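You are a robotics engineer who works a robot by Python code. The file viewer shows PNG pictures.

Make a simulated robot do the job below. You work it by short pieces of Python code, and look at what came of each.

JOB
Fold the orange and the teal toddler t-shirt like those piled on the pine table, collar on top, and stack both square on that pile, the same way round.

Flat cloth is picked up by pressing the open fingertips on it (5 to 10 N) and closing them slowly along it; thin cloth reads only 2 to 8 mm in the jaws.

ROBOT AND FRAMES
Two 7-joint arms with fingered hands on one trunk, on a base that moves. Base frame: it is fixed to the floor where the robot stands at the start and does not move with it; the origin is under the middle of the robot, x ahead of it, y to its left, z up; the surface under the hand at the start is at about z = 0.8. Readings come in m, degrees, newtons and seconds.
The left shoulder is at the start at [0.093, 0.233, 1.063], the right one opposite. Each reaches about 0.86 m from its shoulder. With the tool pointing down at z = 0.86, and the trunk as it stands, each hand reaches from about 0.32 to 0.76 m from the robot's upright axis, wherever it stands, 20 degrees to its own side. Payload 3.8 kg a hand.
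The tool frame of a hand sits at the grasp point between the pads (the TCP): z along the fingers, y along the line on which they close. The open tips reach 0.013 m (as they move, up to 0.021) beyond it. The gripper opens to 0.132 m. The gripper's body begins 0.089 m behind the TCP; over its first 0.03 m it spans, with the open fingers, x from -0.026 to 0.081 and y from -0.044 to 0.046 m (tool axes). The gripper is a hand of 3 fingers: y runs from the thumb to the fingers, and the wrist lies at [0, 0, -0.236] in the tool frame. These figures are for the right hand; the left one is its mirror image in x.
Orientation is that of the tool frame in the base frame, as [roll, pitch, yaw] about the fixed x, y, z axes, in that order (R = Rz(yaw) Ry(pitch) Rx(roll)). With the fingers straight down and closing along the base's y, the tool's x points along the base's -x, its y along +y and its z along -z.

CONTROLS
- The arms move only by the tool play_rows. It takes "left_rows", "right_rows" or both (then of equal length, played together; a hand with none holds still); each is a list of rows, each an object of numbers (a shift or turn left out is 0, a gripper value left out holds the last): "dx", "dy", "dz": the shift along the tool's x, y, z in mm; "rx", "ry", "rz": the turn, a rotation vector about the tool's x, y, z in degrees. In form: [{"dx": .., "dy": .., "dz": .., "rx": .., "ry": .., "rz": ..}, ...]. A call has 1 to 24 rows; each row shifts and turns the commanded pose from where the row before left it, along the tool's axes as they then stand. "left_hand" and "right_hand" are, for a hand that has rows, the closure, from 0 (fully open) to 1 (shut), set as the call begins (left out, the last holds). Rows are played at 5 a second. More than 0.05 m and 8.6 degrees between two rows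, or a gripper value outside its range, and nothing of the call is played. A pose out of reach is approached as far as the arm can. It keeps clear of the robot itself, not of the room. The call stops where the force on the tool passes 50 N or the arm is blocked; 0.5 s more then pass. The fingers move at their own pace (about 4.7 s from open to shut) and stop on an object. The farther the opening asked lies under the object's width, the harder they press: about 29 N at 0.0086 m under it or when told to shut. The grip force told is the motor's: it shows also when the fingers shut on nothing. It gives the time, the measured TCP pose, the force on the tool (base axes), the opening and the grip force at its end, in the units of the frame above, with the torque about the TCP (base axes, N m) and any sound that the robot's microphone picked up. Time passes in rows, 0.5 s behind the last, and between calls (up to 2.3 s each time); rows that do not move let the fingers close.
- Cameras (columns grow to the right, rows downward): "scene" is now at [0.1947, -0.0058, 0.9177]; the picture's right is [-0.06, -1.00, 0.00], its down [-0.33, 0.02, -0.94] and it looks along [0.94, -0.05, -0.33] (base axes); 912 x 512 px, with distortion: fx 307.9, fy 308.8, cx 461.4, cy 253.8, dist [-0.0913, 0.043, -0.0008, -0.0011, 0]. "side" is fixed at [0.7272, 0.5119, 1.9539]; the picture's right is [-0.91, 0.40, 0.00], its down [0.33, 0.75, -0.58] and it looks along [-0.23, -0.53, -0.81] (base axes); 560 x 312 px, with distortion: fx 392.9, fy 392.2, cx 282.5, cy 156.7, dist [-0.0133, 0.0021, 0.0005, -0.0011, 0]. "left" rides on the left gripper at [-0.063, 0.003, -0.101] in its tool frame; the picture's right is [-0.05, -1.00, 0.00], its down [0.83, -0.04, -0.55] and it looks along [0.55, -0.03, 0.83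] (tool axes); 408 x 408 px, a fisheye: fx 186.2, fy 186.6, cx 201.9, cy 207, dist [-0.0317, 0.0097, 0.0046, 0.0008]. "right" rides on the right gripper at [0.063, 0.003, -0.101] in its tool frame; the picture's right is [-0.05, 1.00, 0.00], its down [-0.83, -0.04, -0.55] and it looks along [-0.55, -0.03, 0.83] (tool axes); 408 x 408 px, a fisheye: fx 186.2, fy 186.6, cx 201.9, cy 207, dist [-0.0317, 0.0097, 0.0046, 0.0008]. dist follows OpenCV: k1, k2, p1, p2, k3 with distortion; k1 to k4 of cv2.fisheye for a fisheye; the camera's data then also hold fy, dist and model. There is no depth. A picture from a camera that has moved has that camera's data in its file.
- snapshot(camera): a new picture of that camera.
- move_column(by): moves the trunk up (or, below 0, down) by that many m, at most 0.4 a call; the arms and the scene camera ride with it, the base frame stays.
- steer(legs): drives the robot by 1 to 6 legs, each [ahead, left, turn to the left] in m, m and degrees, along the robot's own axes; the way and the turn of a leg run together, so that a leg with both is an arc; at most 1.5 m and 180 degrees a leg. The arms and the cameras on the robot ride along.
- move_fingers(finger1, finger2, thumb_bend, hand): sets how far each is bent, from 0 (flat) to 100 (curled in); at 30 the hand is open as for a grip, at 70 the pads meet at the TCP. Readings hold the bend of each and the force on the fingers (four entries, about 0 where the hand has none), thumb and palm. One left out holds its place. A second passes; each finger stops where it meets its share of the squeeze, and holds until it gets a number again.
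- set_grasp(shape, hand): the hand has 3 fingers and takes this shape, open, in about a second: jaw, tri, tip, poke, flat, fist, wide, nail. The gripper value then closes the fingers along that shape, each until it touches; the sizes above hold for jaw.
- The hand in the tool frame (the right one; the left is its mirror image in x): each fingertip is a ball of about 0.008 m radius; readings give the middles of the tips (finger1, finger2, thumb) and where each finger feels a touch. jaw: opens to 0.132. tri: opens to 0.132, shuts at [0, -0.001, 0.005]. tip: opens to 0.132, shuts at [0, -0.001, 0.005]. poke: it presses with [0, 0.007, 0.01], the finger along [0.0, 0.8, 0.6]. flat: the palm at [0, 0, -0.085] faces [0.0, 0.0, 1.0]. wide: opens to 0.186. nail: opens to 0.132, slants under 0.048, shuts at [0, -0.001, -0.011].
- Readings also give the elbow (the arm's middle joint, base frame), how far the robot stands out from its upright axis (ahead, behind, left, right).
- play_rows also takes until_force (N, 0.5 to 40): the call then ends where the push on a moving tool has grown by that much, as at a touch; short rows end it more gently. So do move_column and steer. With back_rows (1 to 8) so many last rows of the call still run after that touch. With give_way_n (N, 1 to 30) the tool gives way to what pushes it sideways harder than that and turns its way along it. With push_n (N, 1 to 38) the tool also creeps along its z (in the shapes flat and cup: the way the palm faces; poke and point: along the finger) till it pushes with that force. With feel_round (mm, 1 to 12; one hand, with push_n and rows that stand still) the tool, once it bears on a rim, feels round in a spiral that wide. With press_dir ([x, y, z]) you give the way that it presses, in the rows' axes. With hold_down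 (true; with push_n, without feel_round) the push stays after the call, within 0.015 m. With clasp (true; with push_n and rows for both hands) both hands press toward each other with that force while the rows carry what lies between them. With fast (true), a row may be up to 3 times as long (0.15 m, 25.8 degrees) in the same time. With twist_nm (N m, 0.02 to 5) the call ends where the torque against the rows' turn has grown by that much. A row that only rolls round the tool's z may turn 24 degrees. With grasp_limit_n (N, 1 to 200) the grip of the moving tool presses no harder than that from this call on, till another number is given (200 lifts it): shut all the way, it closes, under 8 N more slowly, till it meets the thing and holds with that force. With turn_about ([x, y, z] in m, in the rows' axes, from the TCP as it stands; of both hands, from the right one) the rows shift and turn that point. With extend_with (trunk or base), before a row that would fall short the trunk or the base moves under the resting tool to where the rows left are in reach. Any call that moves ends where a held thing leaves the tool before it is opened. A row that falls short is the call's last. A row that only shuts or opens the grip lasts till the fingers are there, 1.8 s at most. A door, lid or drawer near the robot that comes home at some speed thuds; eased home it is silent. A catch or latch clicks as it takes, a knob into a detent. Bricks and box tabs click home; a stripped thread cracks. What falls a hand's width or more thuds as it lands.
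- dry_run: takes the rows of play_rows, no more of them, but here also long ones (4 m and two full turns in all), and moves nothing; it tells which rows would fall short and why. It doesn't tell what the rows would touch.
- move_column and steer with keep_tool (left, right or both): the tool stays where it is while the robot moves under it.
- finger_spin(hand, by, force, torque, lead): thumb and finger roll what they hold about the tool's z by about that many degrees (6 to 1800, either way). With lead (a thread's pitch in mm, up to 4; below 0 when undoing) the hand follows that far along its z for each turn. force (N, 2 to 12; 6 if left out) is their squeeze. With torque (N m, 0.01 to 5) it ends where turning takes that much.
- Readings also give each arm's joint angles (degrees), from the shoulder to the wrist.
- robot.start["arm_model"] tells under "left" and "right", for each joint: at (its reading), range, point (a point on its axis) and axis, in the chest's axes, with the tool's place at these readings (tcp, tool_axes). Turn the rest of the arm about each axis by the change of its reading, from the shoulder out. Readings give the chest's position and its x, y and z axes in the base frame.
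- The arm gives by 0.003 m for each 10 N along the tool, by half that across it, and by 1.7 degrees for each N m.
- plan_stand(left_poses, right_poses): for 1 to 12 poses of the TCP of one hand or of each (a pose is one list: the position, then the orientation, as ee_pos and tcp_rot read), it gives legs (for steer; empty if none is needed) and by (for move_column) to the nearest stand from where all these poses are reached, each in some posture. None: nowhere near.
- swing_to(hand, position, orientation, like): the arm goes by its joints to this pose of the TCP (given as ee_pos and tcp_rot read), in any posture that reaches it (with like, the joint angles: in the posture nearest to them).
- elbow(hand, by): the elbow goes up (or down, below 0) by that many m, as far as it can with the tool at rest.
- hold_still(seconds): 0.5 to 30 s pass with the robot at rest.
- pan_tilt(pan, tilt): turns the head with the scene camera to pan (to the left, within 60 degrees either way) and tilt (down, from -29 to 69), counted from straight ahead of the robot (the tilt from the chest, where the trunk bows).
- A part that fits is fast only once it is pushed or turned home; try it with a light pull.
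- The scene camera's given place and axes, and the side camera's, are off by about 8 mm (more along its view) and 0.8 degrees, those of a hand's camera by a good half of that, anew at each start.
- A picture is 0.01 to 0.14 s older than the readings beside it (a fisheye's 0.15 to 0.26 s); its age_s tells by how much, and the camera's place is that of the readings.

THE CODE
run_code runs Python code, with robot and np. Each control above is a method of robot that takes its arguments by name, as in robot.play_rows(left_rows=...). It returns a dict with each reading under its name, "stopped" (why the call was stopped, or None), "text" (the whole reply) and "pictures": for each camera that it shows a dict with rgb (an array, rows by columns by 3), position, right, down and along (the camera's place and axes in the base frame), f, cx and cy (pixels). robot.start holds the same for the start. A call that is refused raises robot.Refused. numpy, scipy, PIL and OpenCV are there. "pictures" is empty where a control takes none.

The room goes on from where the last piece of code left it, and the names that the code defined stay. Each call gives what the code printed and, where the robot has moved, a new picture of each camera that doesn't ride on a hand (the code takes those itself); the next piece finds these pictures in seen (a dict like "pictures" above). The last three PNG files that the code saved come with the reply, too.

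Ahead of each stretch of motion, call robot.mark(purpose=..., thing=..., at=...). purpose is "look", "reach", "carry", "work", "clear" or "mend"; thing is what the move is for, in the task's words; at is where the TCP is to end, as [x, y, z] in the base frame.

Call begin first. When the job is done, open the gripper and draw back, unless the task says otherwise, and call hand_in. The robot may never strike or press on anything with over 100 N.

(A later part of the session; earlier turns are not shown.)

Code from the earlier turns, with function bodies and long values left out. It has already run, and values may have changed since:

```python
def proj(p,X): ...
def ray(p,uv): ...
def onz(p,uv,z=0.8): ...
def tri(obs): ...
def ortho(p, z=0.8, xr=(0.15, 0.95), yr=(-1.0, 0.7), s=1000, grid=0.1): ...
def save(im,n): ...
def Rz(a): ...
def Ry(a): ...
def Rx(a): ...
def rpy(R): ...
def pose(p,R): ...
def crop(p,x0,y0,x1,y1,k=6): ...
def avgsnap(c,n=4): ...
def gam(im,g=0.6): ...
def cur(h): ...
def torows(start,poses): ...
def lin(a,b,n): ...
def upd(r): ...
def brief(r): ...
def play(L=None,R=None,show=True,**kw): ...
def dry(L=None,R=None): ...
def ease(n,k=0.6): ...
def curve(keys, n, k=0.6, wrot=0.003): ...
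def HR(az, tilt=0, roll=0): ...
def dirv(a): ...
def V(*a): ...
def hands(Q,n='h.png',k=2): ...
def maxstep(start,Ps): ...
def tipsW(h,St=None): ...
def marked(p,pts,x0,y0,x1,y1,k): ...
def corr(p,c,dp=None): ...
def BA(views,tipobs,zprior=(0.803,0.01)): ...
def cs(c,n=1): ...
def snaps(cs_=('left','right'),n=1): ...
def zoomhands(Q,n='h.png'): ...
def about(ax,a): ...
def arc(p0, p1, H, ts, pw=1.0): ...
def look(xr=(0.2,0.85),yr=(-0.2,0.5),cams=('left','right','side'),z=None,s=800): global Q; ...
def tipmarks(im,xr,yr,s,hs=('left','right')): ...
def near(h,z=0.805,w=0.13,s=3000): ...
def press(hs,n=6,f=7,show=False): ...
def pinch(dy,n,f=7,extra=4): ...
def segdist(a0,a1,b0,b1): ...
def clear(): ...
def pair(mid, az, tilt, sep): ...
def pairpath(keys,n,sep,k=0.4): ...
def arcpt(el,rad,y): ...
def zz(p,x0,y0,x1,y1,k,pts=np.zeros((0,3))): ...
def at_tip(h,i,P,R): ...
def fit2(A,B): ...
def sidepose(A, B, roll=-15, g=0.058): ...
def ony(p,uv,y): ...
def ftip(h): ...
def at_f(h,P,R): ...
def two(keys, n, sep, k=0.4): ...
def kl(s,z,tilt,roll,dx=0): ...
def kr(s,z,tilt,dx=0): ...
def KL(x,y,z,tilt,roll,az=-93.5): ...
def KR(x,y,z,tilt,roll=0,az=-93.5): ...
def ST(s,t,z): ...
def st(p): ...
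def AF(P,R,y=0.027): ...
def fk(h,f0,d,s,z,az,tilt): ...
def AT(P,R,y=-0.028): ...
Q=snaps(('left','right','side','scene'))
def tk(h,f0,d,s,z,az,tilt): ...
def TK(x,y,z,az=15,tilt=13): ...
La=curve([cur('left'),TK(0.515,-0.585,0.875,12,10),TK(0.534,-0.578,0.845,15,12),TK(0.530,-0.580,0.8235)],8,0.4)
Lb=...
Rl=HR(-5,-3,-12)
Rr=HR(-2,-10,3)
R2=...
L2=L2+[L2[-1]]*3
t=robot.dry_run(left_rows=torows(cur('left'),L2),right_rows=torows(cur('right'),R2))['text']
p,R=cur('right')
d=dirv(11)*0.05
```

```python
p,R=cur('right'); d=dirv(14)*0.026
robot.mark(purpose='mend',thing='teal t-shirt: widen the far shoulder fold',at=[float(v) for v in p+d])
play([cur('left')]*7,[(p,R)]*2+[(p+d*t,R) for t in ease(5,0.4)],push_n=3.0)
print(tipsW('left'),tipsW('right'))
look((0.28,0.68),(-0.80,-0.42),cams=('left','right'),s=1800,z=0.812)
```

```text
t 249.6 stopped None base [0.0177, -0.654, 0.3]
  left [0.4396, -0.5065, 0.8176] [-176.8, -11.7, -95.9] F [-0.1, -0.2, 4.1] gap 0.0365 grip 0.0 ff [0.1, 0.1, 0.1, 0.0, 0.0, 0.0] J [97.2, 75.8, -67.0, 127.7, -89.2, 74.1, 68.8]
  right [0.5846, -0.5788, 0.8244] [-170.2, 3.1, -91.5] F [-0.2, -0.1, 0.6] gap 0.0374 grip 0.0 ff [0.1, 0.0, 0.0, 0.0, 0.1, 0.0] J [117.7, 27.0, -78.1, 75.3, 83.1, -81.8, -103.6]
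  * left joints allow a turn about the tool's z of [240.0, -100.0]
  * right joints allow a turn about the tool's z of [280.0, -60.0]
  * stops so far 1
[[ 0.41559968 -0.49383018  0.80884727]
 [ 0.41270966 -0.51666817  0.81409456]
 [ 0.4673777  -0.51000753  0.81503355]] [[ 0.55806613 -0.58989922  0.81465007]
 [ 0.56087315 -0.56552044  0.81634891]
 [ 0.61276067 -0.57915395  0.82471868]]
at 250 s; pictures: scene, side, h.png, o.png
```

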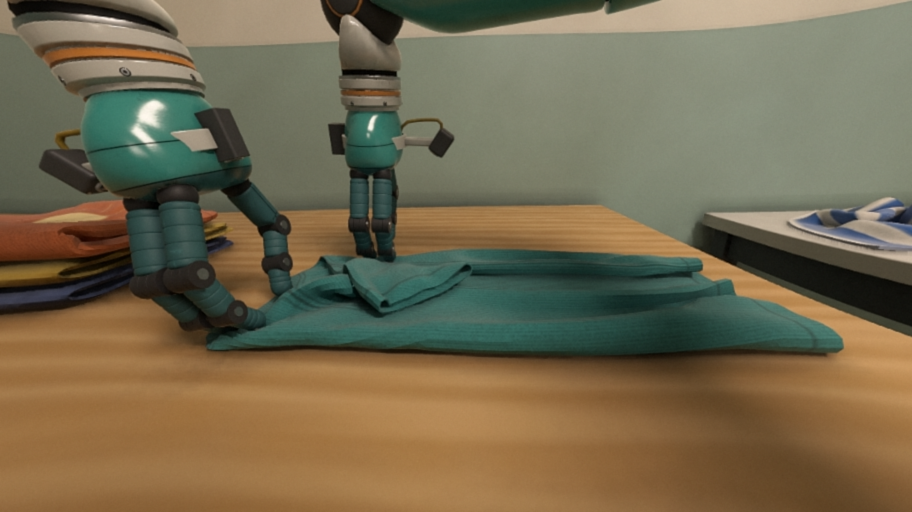

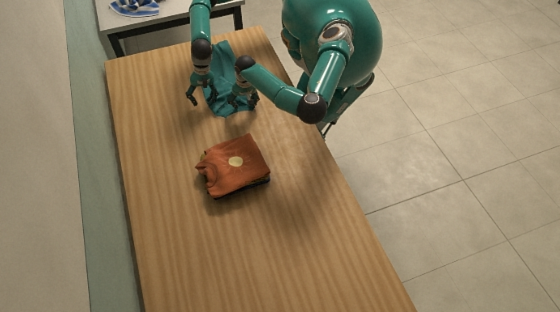

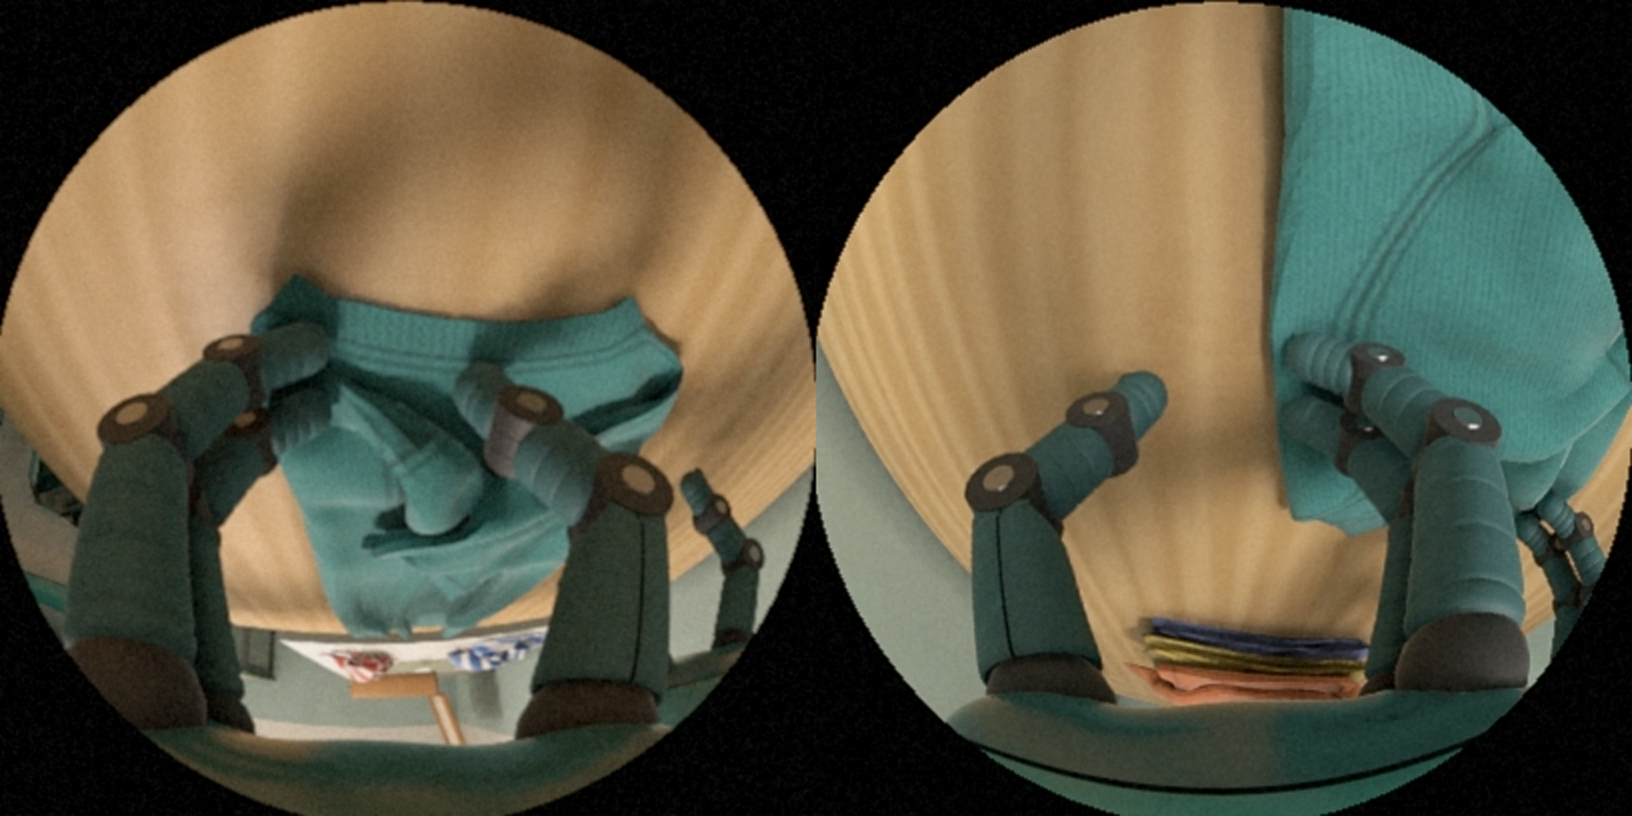

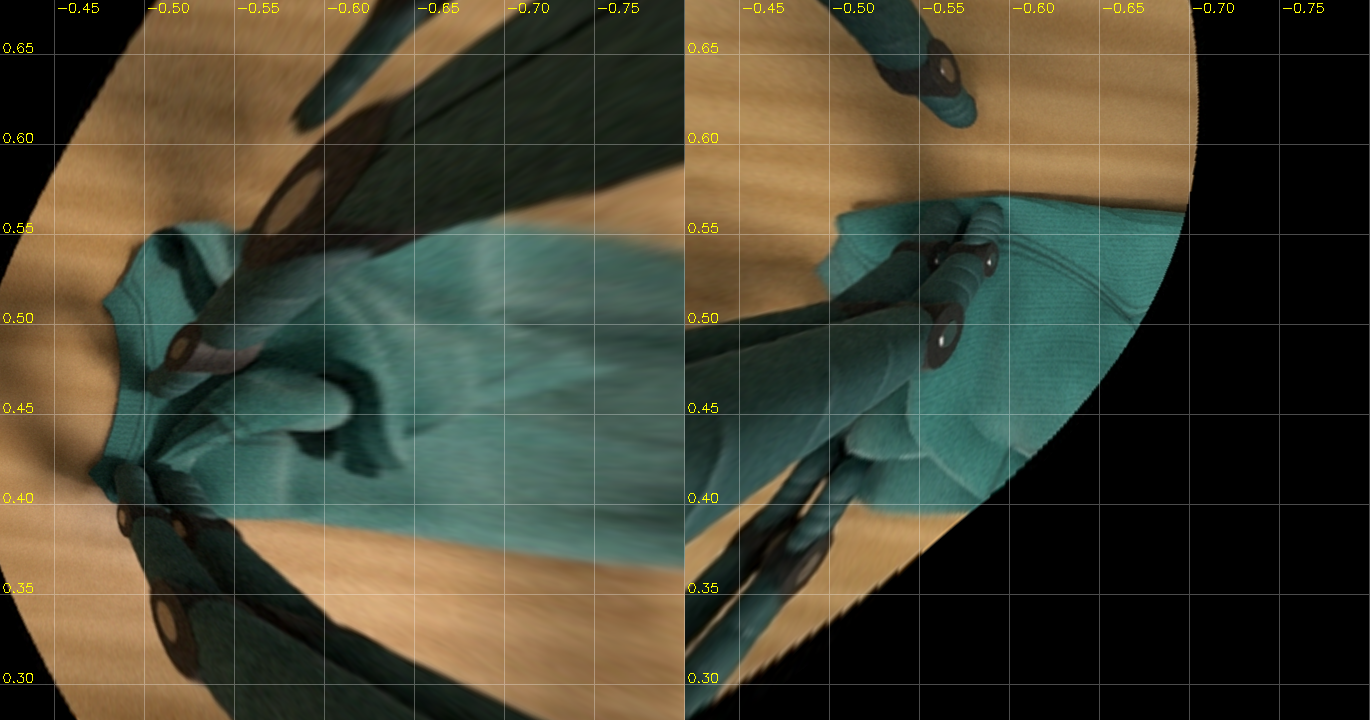

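```python
L2=curve([cur('left'),(V(0.44,-0.498,0.855),HR(-10,-3,-12)),(V(0.485,-0.455,0.895),HR(-45,-6,-8)),(V(0.545,-0.47,0.89),HR(-80,-3,-4)),(V(0.538,-0.503,0.86),HR(-95,0,-2))],18,0.4)
R2=curve([cur('right'),(V(0.58,-0.59,0.86),HR(-6,-8,5)),(V(0.49,-0.645,0.895),HR(-42,-2,6)),(V(0.41,-0.59,0.89),HR(-78,2,4)),(V(0.415,-0.492,0.86),HR(-95,0,2))],18,0.4)
print([round(float(np.linalg.norm((a[0]-a[1][:,2]*0.12-b[0]+b[1][:,2]*0.12)[:2])),3) for a,b in zip(L2,R2)])
print(maxstep(cur('left'),L2),maxstep(cur('right'),R2))
t=robot.dry_run(left_rows=torows(cur('left'),L2),right_rows=torows(cur('right'),R2))['text']; print(t[:300])
if 'every row is in reach' in t:
    robot.mark(purpose='reach',thing='teal t-shirt: both shoulders',at=[float(v) for v in L2[-1][0]])
    play(L2,R2,left_hand=0.64,right_hand=0.64)
    print(clear())
    look((0.3,0.65),(-0.98,-0.42),cams=('left','right'),s=1400,z=0.809)
    save(np.hstack([near('left',z=0.808),near('right',z=0.808)]),'a.png')
```

```text
[0.17, 0.175, 0.179, 0.183, 0.189, 0.199, 0.209, 0.217, 0.215, 0.21, 0.209, 0.207, 0.2, 0.185, 0.167, 0.151, 0.139, 0.132]
(np.float64(15.794300131160902), np.float64(6.956189704814822)) (np.float64(24.637684500057503), np.float64(7.723411580889224))
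every row is in reach
left fingertips at the last pose, as now bent (base frame): [[0.552, -0.478, 0.853], [0.528, -0.476, 0.854], [0.535, -0.53, 0.854]]
right fingertips at the last pose, as now bent (base frame): [[0.406, -0.463, 0.853], [0.43, -0.467, 0.854], [0.413, -0.519, 0.855]]
t 253.8 stopped None base [0.0177, -0.654, 0.3]
  left [0.538, -0.5034, 0.858] [179.9, -1.8, 175.1] F [0.1, -0.1, -0.6] gap 0.047 grip 0.0 ff [0.1, 0.1, 0.1, 0.0, 0.1, 0.1] J [106.7, 60.2, -66.5, 99.4, -86.5, 94.8, -31.6]
  right [0.4151, -0.4915, 0.8585] [-179.8, 2.1, 175.2] F [0.1, 0.2, 0.1] gap 0.0473 grip 0.0 ff [0.0, 0.0, 0.0, 0.0, 0.1, 0.1] J [125.4, 14.5, -76.3, 85.0, 93.3, -89.4, 12.4]
  * left joints allow a turn about the tool's z of [140.0, -200.0]
  * right joints allow a turn about the tool's z of [160.0, -180.0]
  * stops so far 1
elbows {'left': array([ 0.385 , -0.2529,  1.0741]), 'right': array([ 0.4159, -0.789 ,  1.098 ])} fore-fore 0.109
None
at 254 s; pictures: scene, side, h.png, o.png, a.png
```

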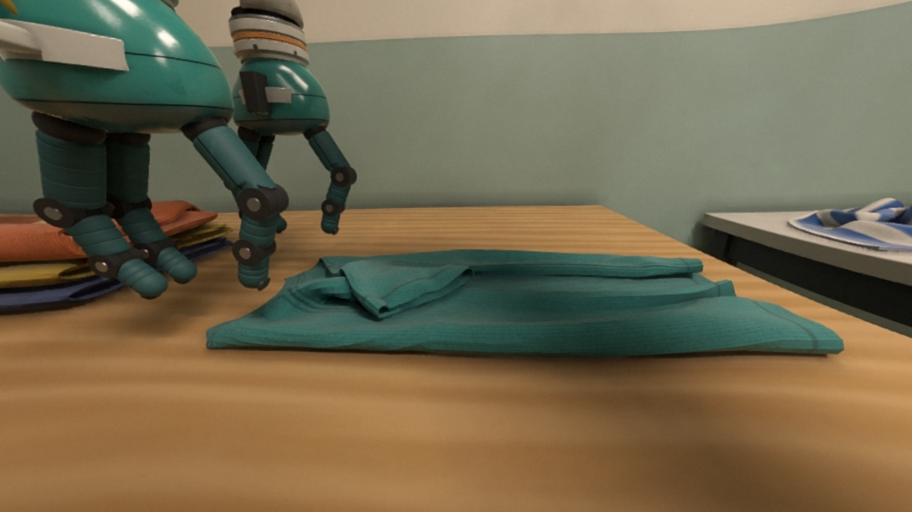

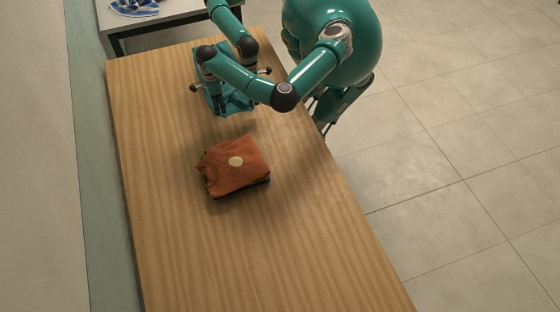

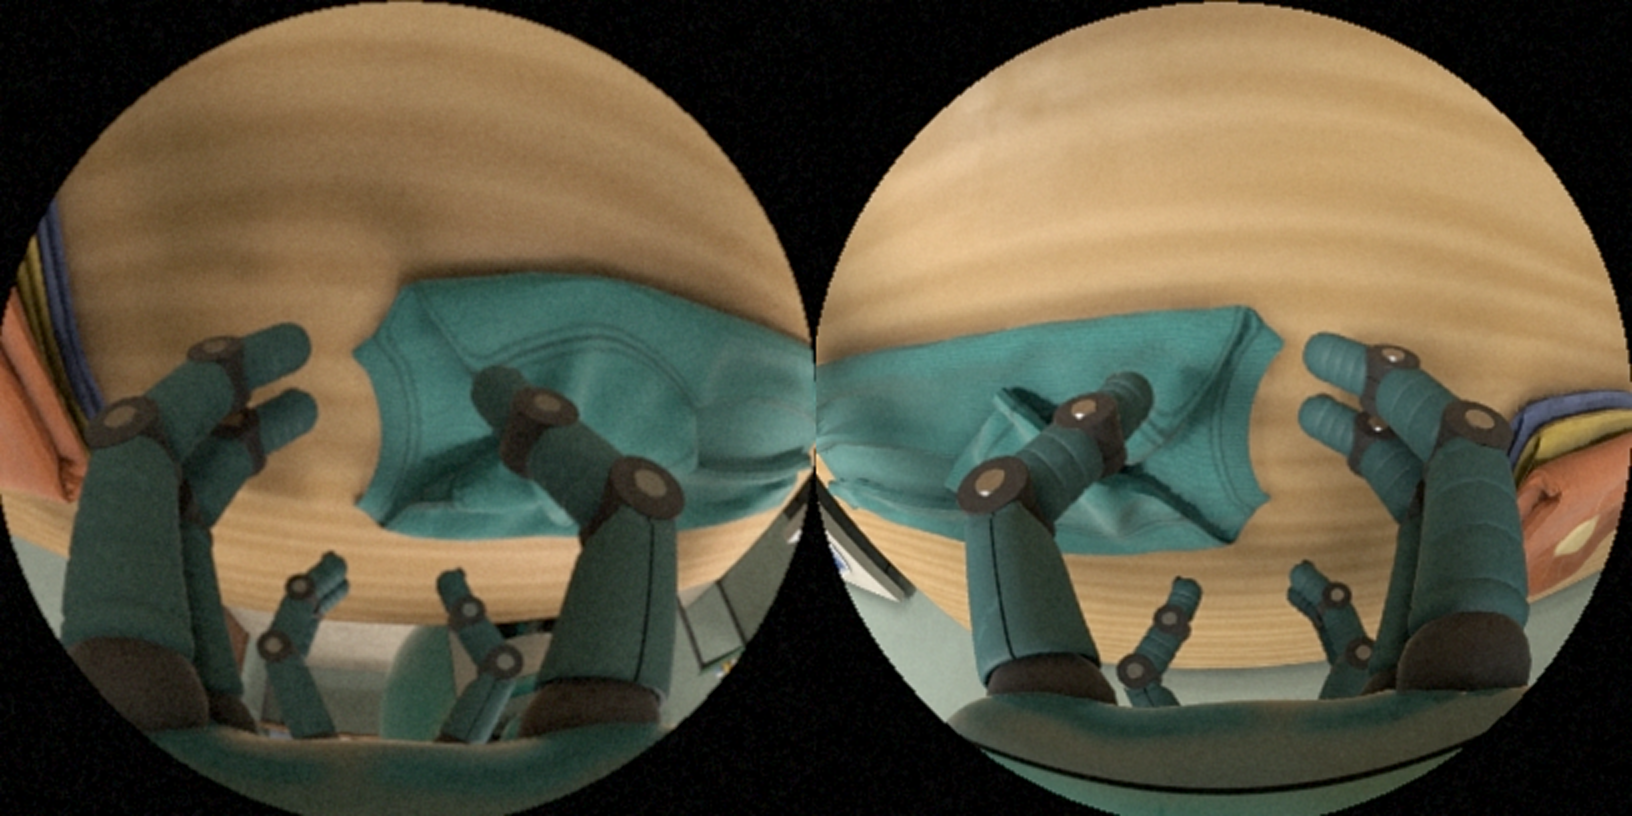

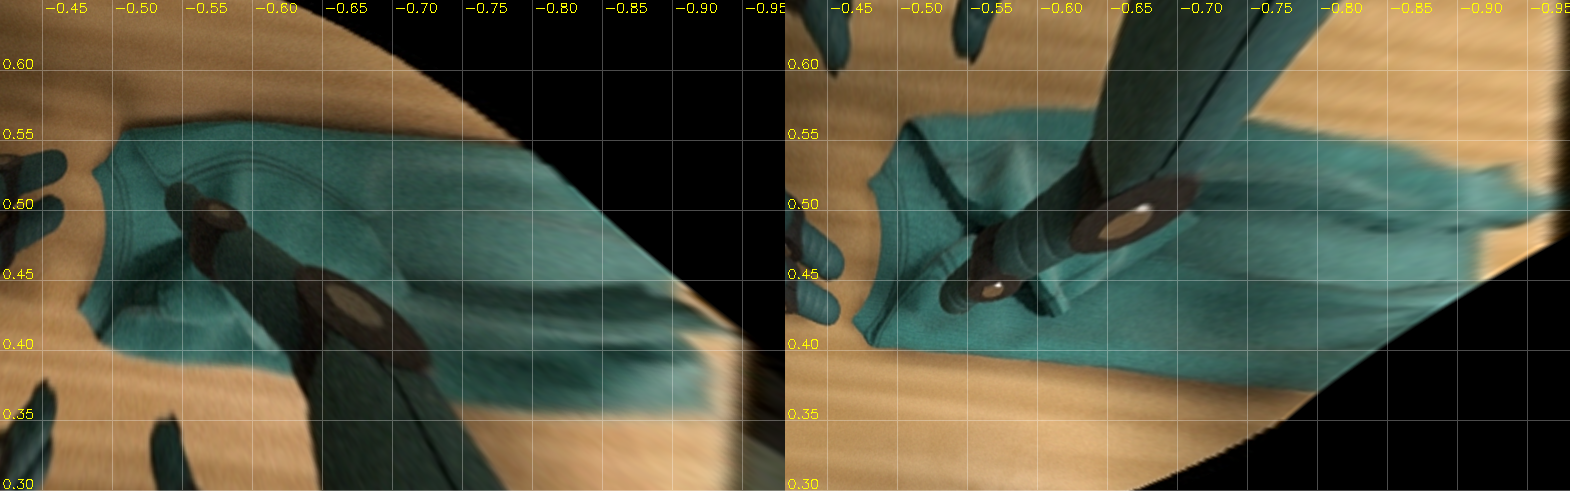

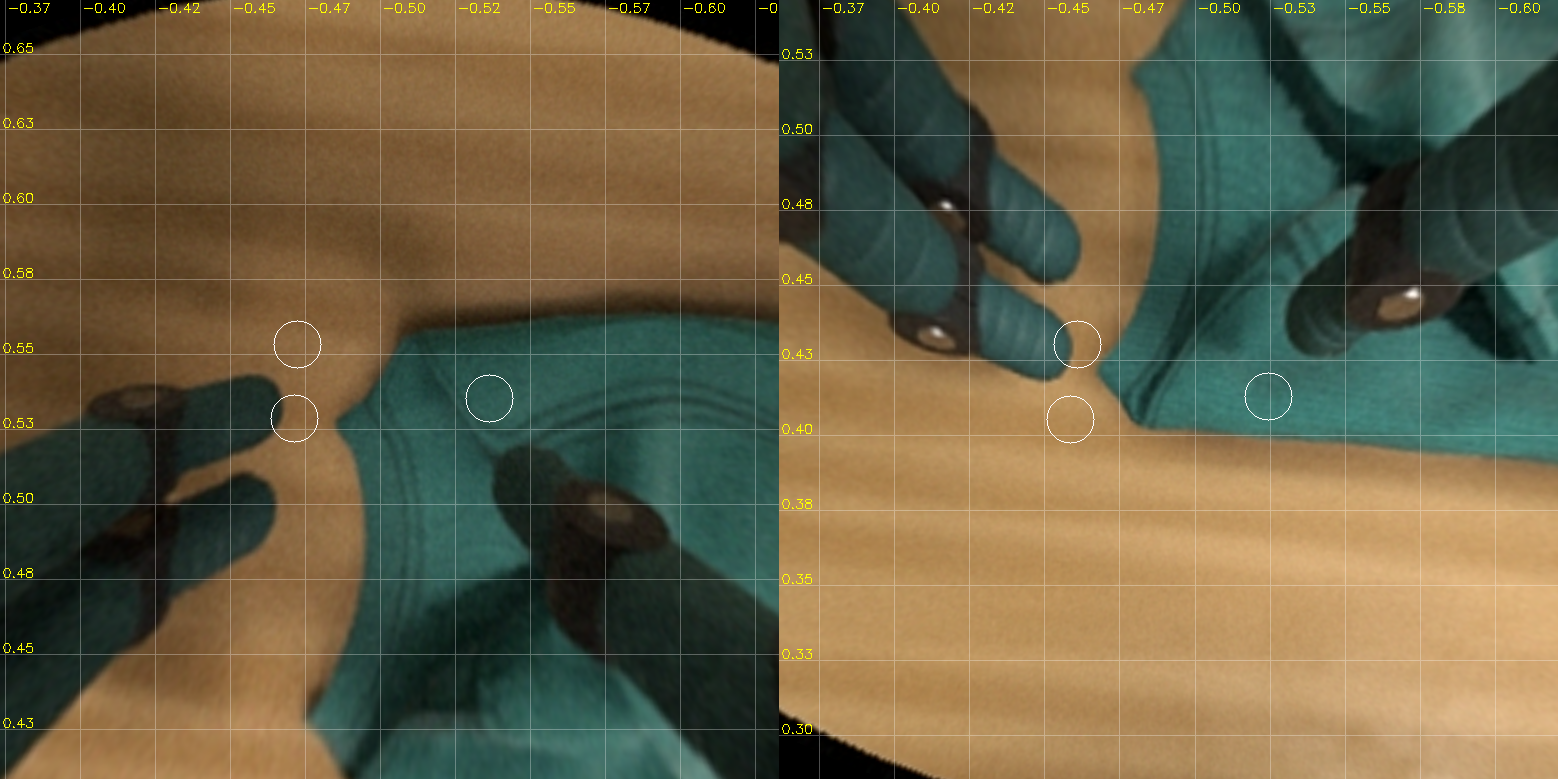

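```python
L2=curve([cur('left'),(V(0.540,-0.5055,0.8185),HR(-96,0,-1))],5,0.6)
R2=curve([cur('right'),(V(0.4165,-0.4885,0.821),HR(-96,0,1))],5,0.6)
robot.mark(purpose='reach',thing='teal t-shirt: pinch both shoulders',at=[0.538,-0.525,0.813])
play(L2,R2,show=False)
press(('left','right'),5)
thL,thR=tipsW('left')[2],tipsW('right')[2]
pinch({'left':-20,'right':-20},8)
Q=snaps(('left','right','side','scene')); zoomhands(Q)
save(np.hstack([near('left',z=0.809),near('right',z=0.809)]),'o.png')
save(ortho(Q['scene'],z=0.806,xr=(0.3,0.6),yr=(-0.98,-0.42),s=2000,grid=0.05),'a.png')
print(thL,thR)
```

```text
t 259.1 stopped None base [0.0177, -0.654, 0.3]
  left [0.5382, -0.5256, 0.8132] [-179.5, -1.0, 174.1] F [-0.5, 0.6, 5.0] gap 0.0009 grip 28.5 ff [0.1, 0.1, 0.0, 0.0, 0.1, 0.0] J [104.6, 56.9, -67.7, 99.7, -90.6, 91.4, -30.0]
  right [0.4147, -0.5079, 0.8178] [179.9, 1.2, 174.0] F [0.7, 0.7, 4.5] gap 0.0 grip 29.6 ff [0.0, 0.0, 0.0, 0.1, 0.0, 0.1] J [121.9, 16.9, -77.9, 89.1, 90.7, -87.3, 14.5]
  * left_mean force [-0.36, 0.93, 6.97]
  * right_mean force [0.37, 0.32, 6.51]
  * left joints allow a turn about the tool's z of [140.0, -200.0]
  * right joints allow a turn about the tool's z of [150.0, -180.0]
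  * stops so far 1
[ 0.53626103 -0.53784928  0.81025063] [ 0.41375766 -0.52177385  0.81372128]
at 259 s; pictures: scene, side, h.png, o.png, a.png
```

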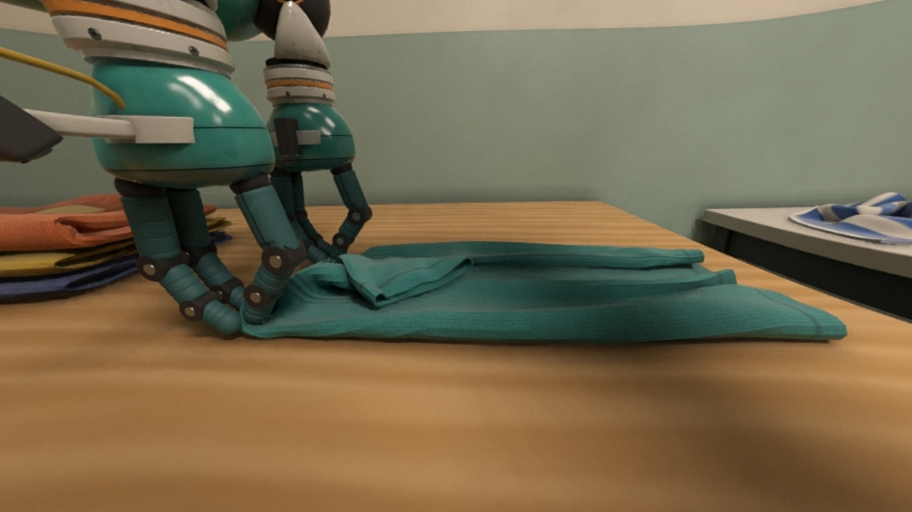

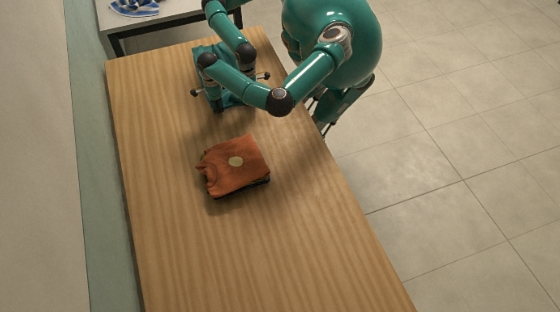

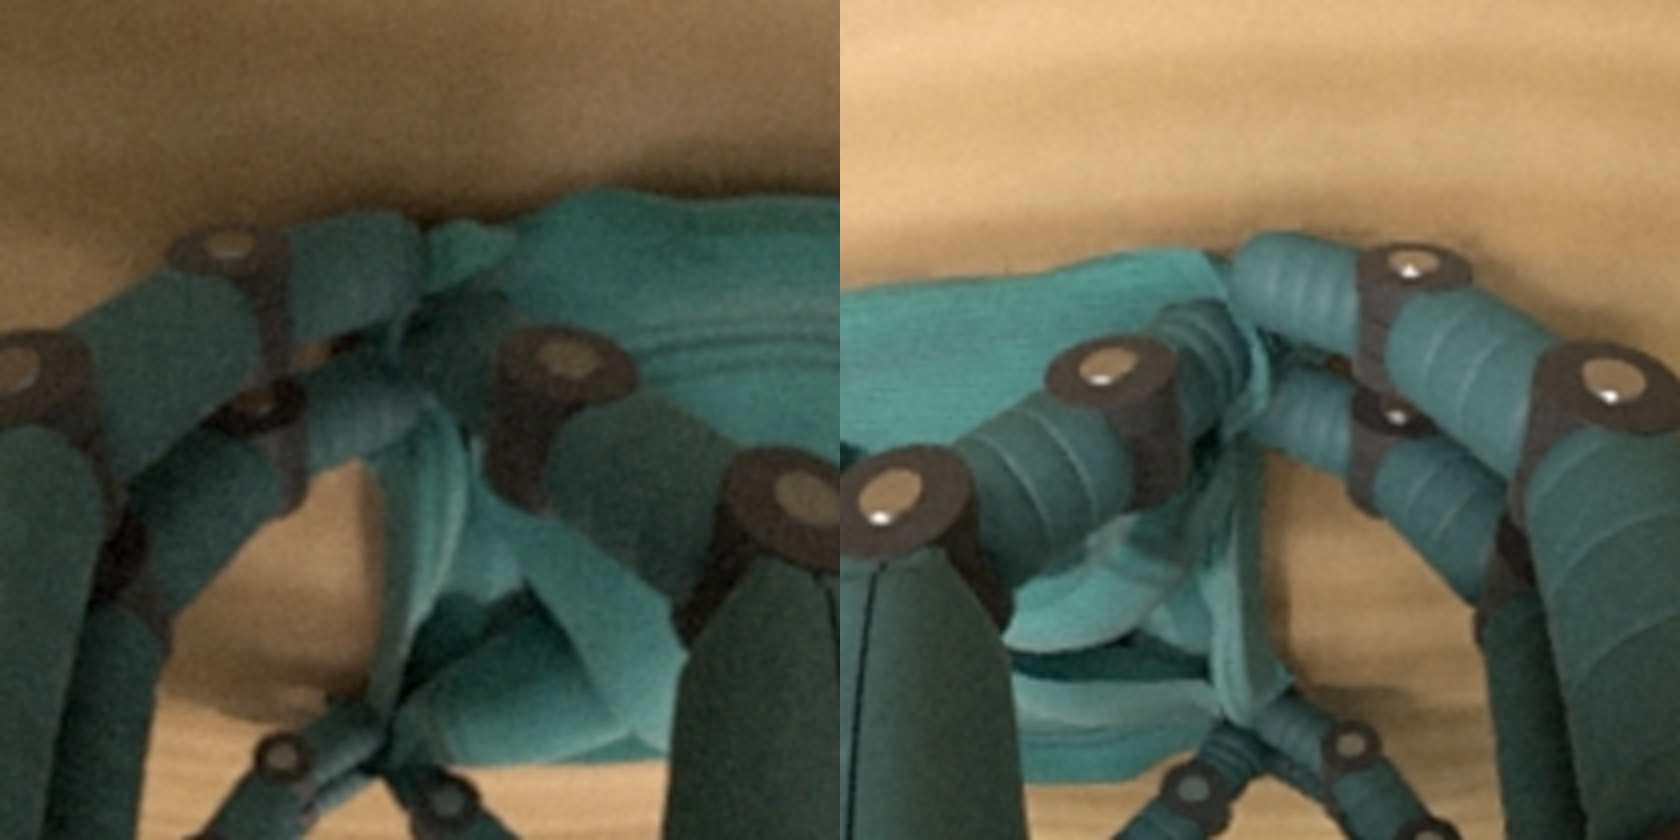

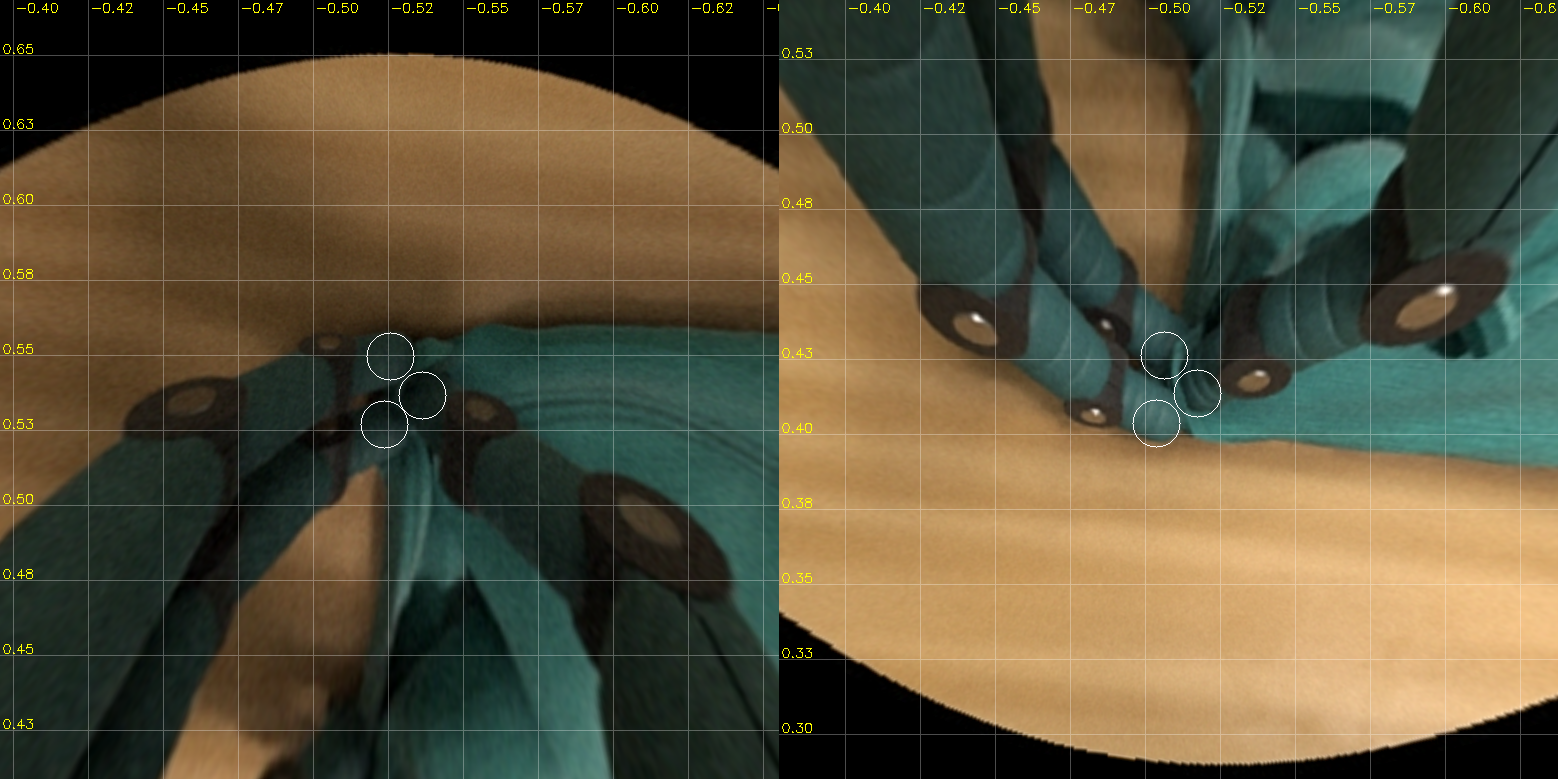

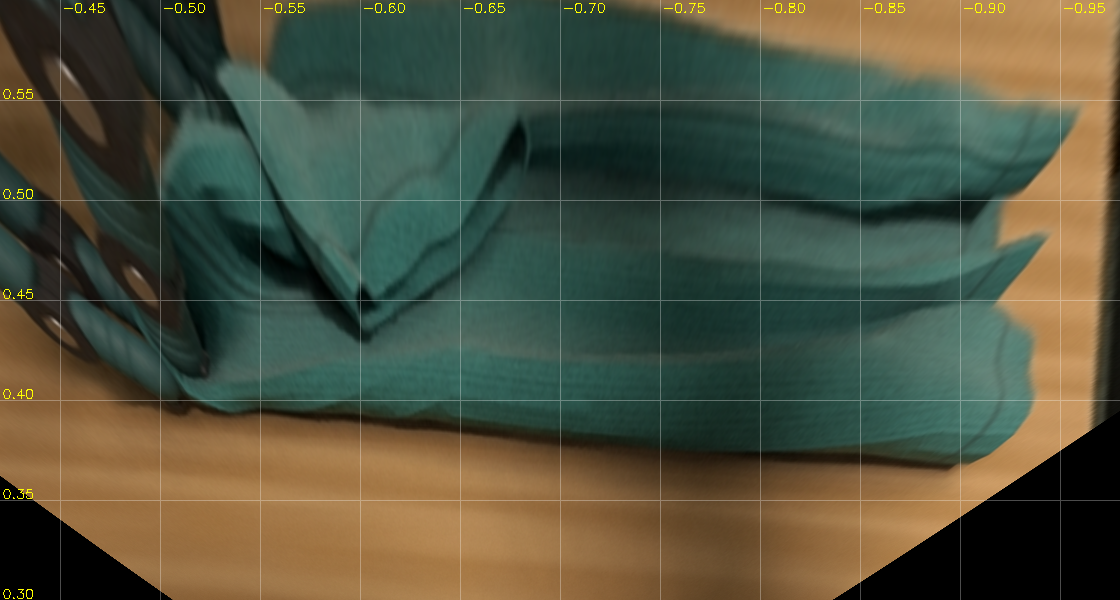

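```python
pl,pr=cur('left')[0],cur('right')[0]; mid=(pl+pr)/2; sepH=np.linalg.norm((pl-pr)[:2]); az0=np.degrees(np.arctan2(*(pl-pr)[1::-1]))-90
print(mid,sepH,az0)
n=22; ts=ease(n,0.5)
aM=arc(mid,V(0.4525,-0.860,0.841),0.925,ts,pw=0.8)
L2=[];R2=[]
for q,t in zip(aM,ts):
    az=az0+(-96.5-az0)*t; w=dirv(az+90)*(sepH+0.002*t)/2; tl=8*np.sin(np.pi*t)
    L2.append((q+w+V(0,0,-0.002),HR(-96,tl,-1+2*t))); R2.append((q-w+V(0,0,0.002),HR(-96,tl+6*t,1+1*t)))
print(maxstep(cur('left'),L2),maxstep(cur('right'),R2))
t=robot.dry_run(left_rows=torows(cur('left'),L2),right_rows=torows(cur('right'),R2))['text']; print(t[:400])
if 'every row is in reach' in t:
    robot.mark(purpose='work',thing='teal t-shirt: fold it in half, collar on top',at=[float(v) for v in L2[-1][0]])
    play(L2,R2); print(clear())
    look((0.3,0.62),(-0.98,-0.6),cams=('left','right'),s=2000,z=0.815)
    save(zz(Q['scene'],440,190,912,390,3),'a.png')
```

```text
[ 0.47645 -0.51675  0.8155 ] 0.12476193329697964 -98.15608094204384
(np.float64(26.926424653012432), np.float64(1.1407351476951852)) (np.float64(27.129497866288638), np.float64(1.265572105579743))
every row is in reach
left fingertips at the last pose, as now bent (base frame): [[0.527, -0.866, 0.83], [0.503, -0.865, 0.829], [0.513, -0.878, 0.832]]
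right fingertips at the last pose, as now bent (base frame): [[0.377, -0.848, 0.836], [0.401, -0.851, 0.836], [0.387, -0.863, 0.836]]
t 264.0 stopped None base [0.0177, -0.654, 0.3]
  left [0.5144, -0.867, 0.8341] [179.7, 0.9, 173.8] F [-0.9, 0.0, -0.1] gap 0.0006 grip 29.7 ff [0.1, 0.1, 0.1, 0.1, 0.0, 0.0] J [127.8, -1.1, -77.8, 41.9, -85.9, 88.7, -26.4]
  right [0.3889, -0.8525, 0.8401] [173.9, 2.0, 173.6] F [1.0, -0.1, 0.9] gap 0.0 grip 29.1 ff [0.0, 0.1, 0.0, 0.0, 0.1, 0.0] J [96.8, 86.5, -60.8, 139.9, 94.6, -80.6, -6.0]
  * left joints allow a turn about the tool's z of [140.0, -200.0]
  * right joints allow a turn about the tool's z of [170.0, -160.0]
  * stops so far 1
elbows {'left': array([ 0.3801, -0.5989,  1.0742]), 'right': array([ 0.2851, -1.161 ,  1.088 ])} fore-fore 0.123
None
at 264 s; pictures: scene, side, h.png, o.png, a.png
```

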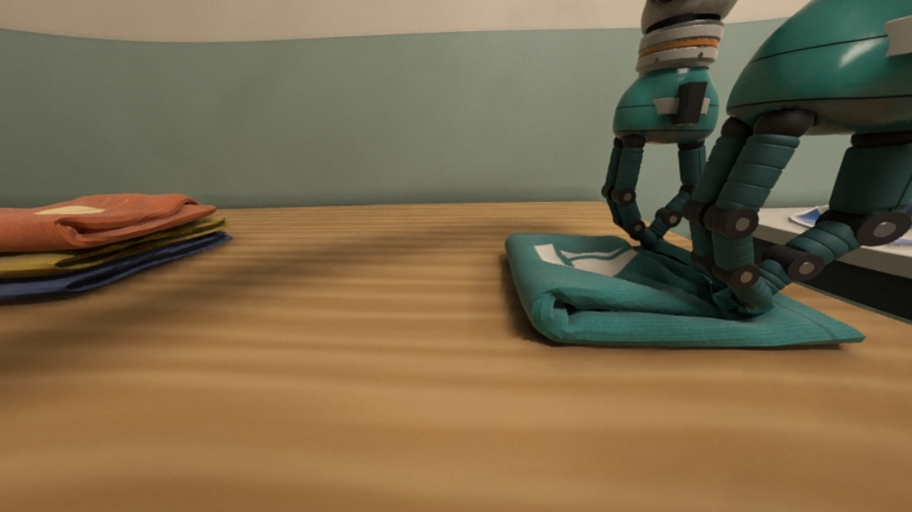

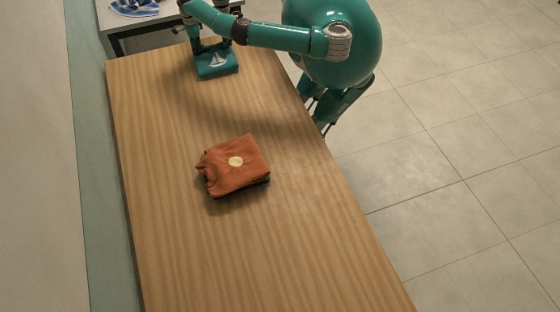

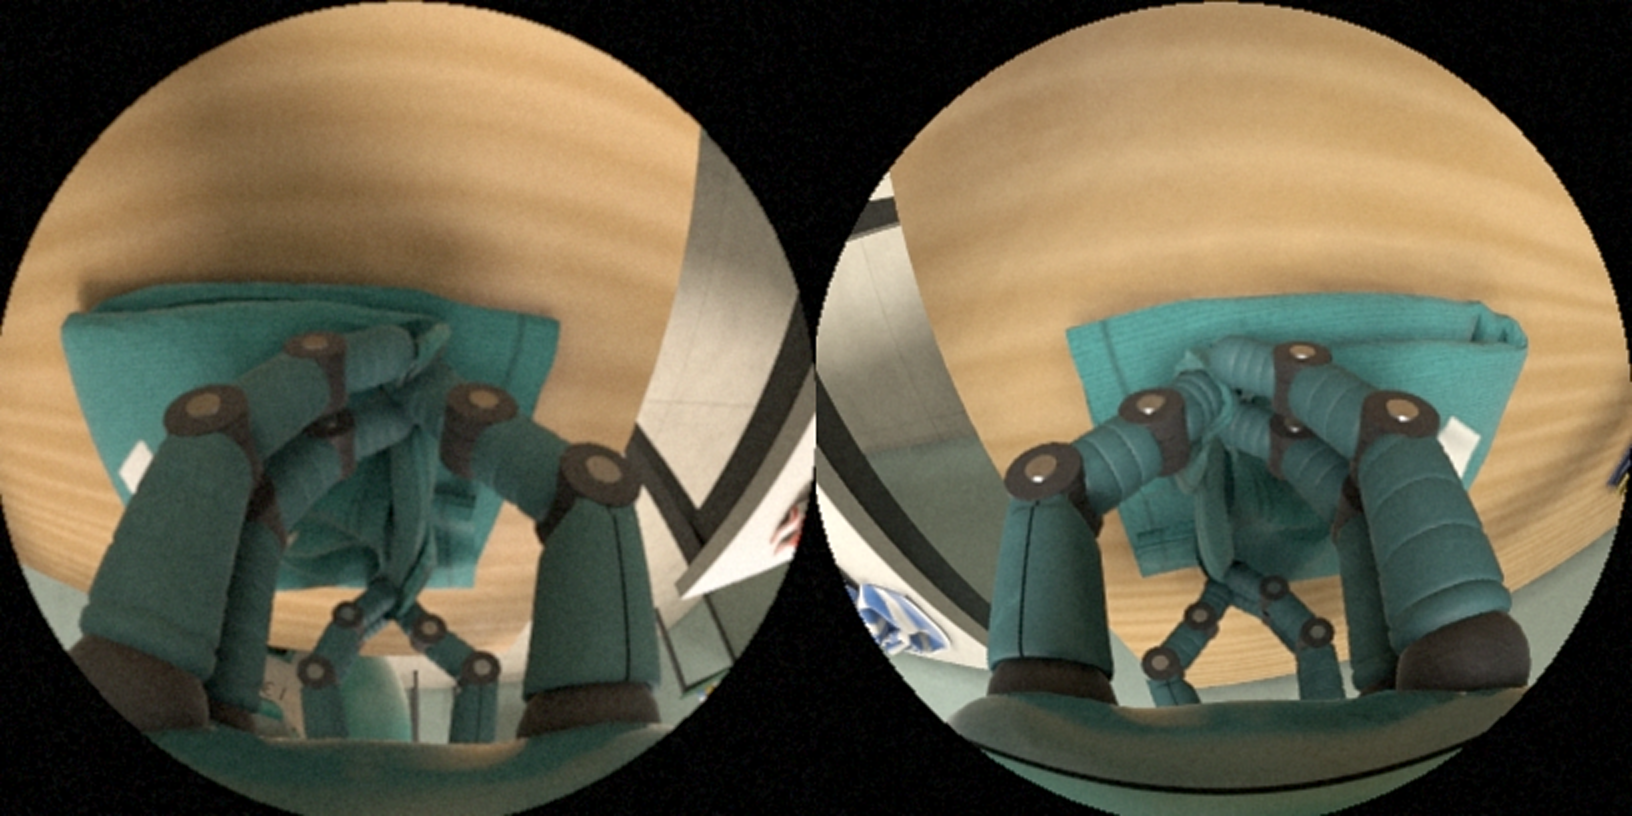

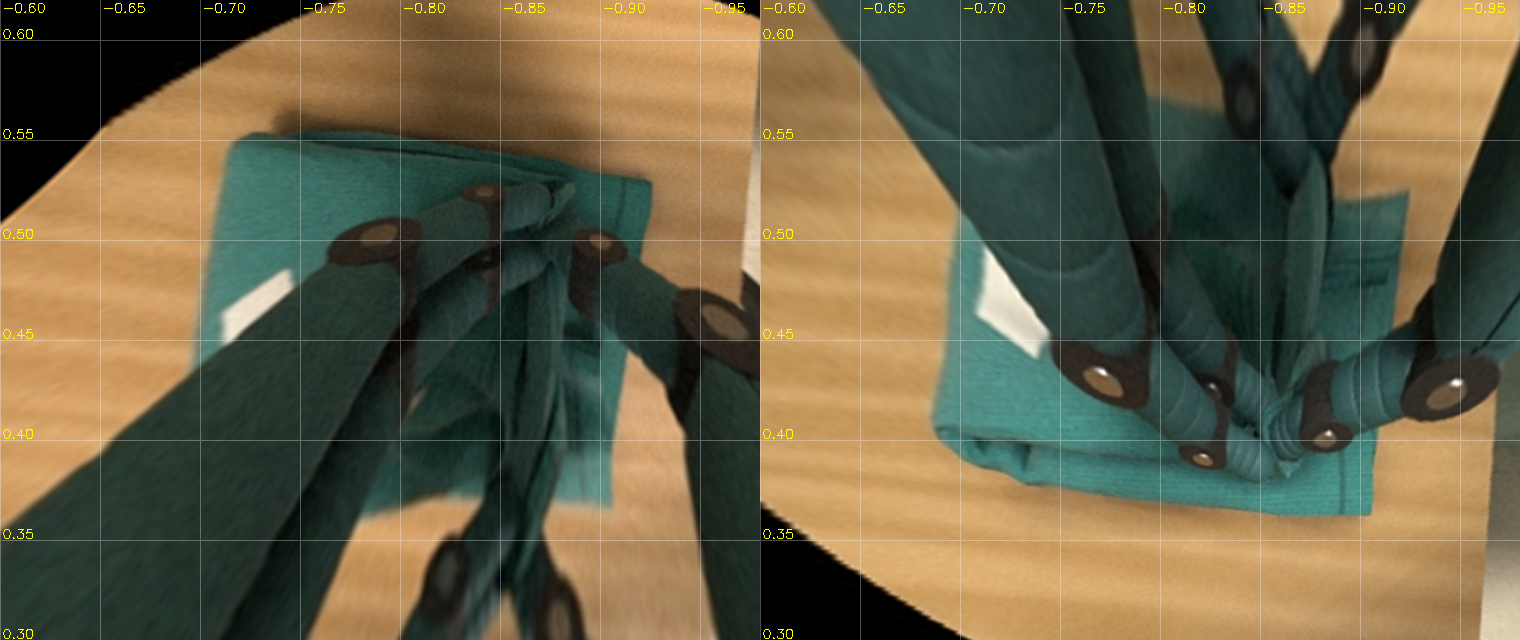

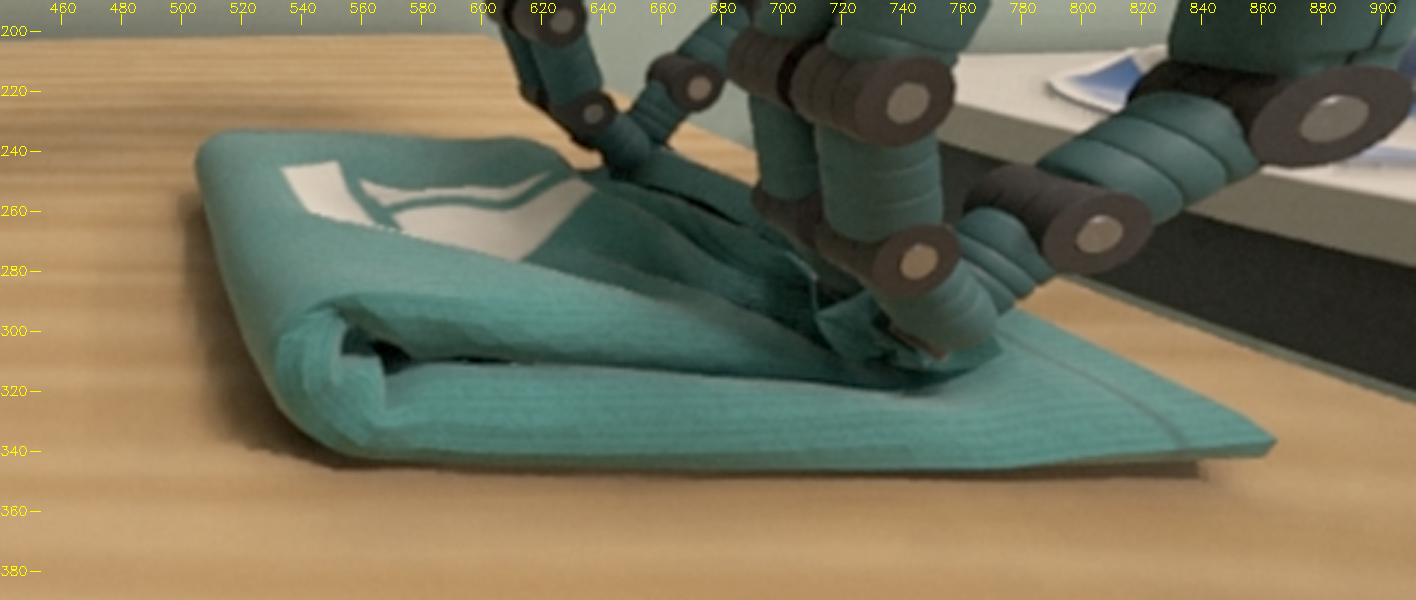

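```python
fl0=cur('left')[0]+cur('left')[1]@V(0,0.008,0.005); fr0=cur('right')[0]+cur('right')[1]@V(0,0.008,0.005)
print(fl0,fr0)
L1=[AF(fl0+V(0,0.003*t,0.001*t),HR(-96,-10*t,1),0.008+0.019*min(1,t*1.1)) for t in np.arange(1,8)/7]
R1=[AF(fr0+V(0,0.003*t,-0.002*t),HR(-96,6-14*t,1),0.008+0.019*min(1,t*1.1)) for t in np.arange(1,8)/7]
t=robot.dry_run(left_rows=torows(cur('left'),L1),right_rows=torows(cur('right'),R1))['text']; print(t[:400])
if 'every row is in reach' in t:
    robot.mark(purpose='clear',thing='teal t-shirt: let go of the shoulders',at=[float(v) for v in L1[-1][0]])
    play(L1,R1,left_hand=0.72,right_hand=0.72)
    Q=snaps(('left','right','side','scene')); zoomhands(Q)
    save(np.hstack([near('left',z=0.825),near('right',z=0.825)]),'o.png')
    save(zz(Q['scene'],480,190,912,370,4),'a.png'); print(tipsW('left'),tipsW('right'))
```

```text
[ 0.51534423 -0.85902929  0.82914257] [ 0.38998887 -0.8440829   0.83598093]
every row is in reach
left fingertips at the last pose, as now bent (base frame): [[0.525, -0.881, 0.836], [0.501, -0.88, 0.835], [0.512, -0.893, 0.84]]
right fingertips at the last pose, as now bent (base frame): [[0.375, -0.864, 0.838], [0.399, -0.868, 0.838], [0.386, -0.877, 0.841]]
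t 266.1 stopped None base [0.0177, -0.6539, 0.3]
  left [0.5131, -0.8814, 0.84] [-170.1, 1.0, 174.3] F [0.0, -0.5, -1.1] gap 0.038 grip 0.0 ff [0.1, 0.0, 0.0, 0.0, 0.1, 0.0] J [124.6, 5.5, -74.7, 52.8, -85.9, 81.0, -22.3]
  right [0.387, -0.8675, 0.843] [-172.1, 1.1, 173.8] F [-0.5, 0.1, 0.0] gap 0.0377 grip 0.1 ff [0.1, 0.1, 0.0, 0.0, 0.0, 0.0] J [102.6, 77.3, -64.7, 137.3, 94.5, -96.5, 0.8]
  * left joints allow a turn about the tool's z of [150.0, -190.0]
  * right joints allow a turn about the tool's z of [170.0, -170.0]
  * stops so far 1
[[ 0.52760266 -0.85653352  0.83086649]
 [ 0.50432191 -0.85422707  0.83035961]
 [ 0.51141172 -0.90931585  0.8404299 ]] [[ 0.37747898 -0.84011189  0.83367254]
 [ 0.40146638 -0.84415695  0.8347413 ]
 [ 0.38422297 -0.89582039  0.84311774]]
at 266 s; pictures: scene, side, h.png, o.png, a.png
```

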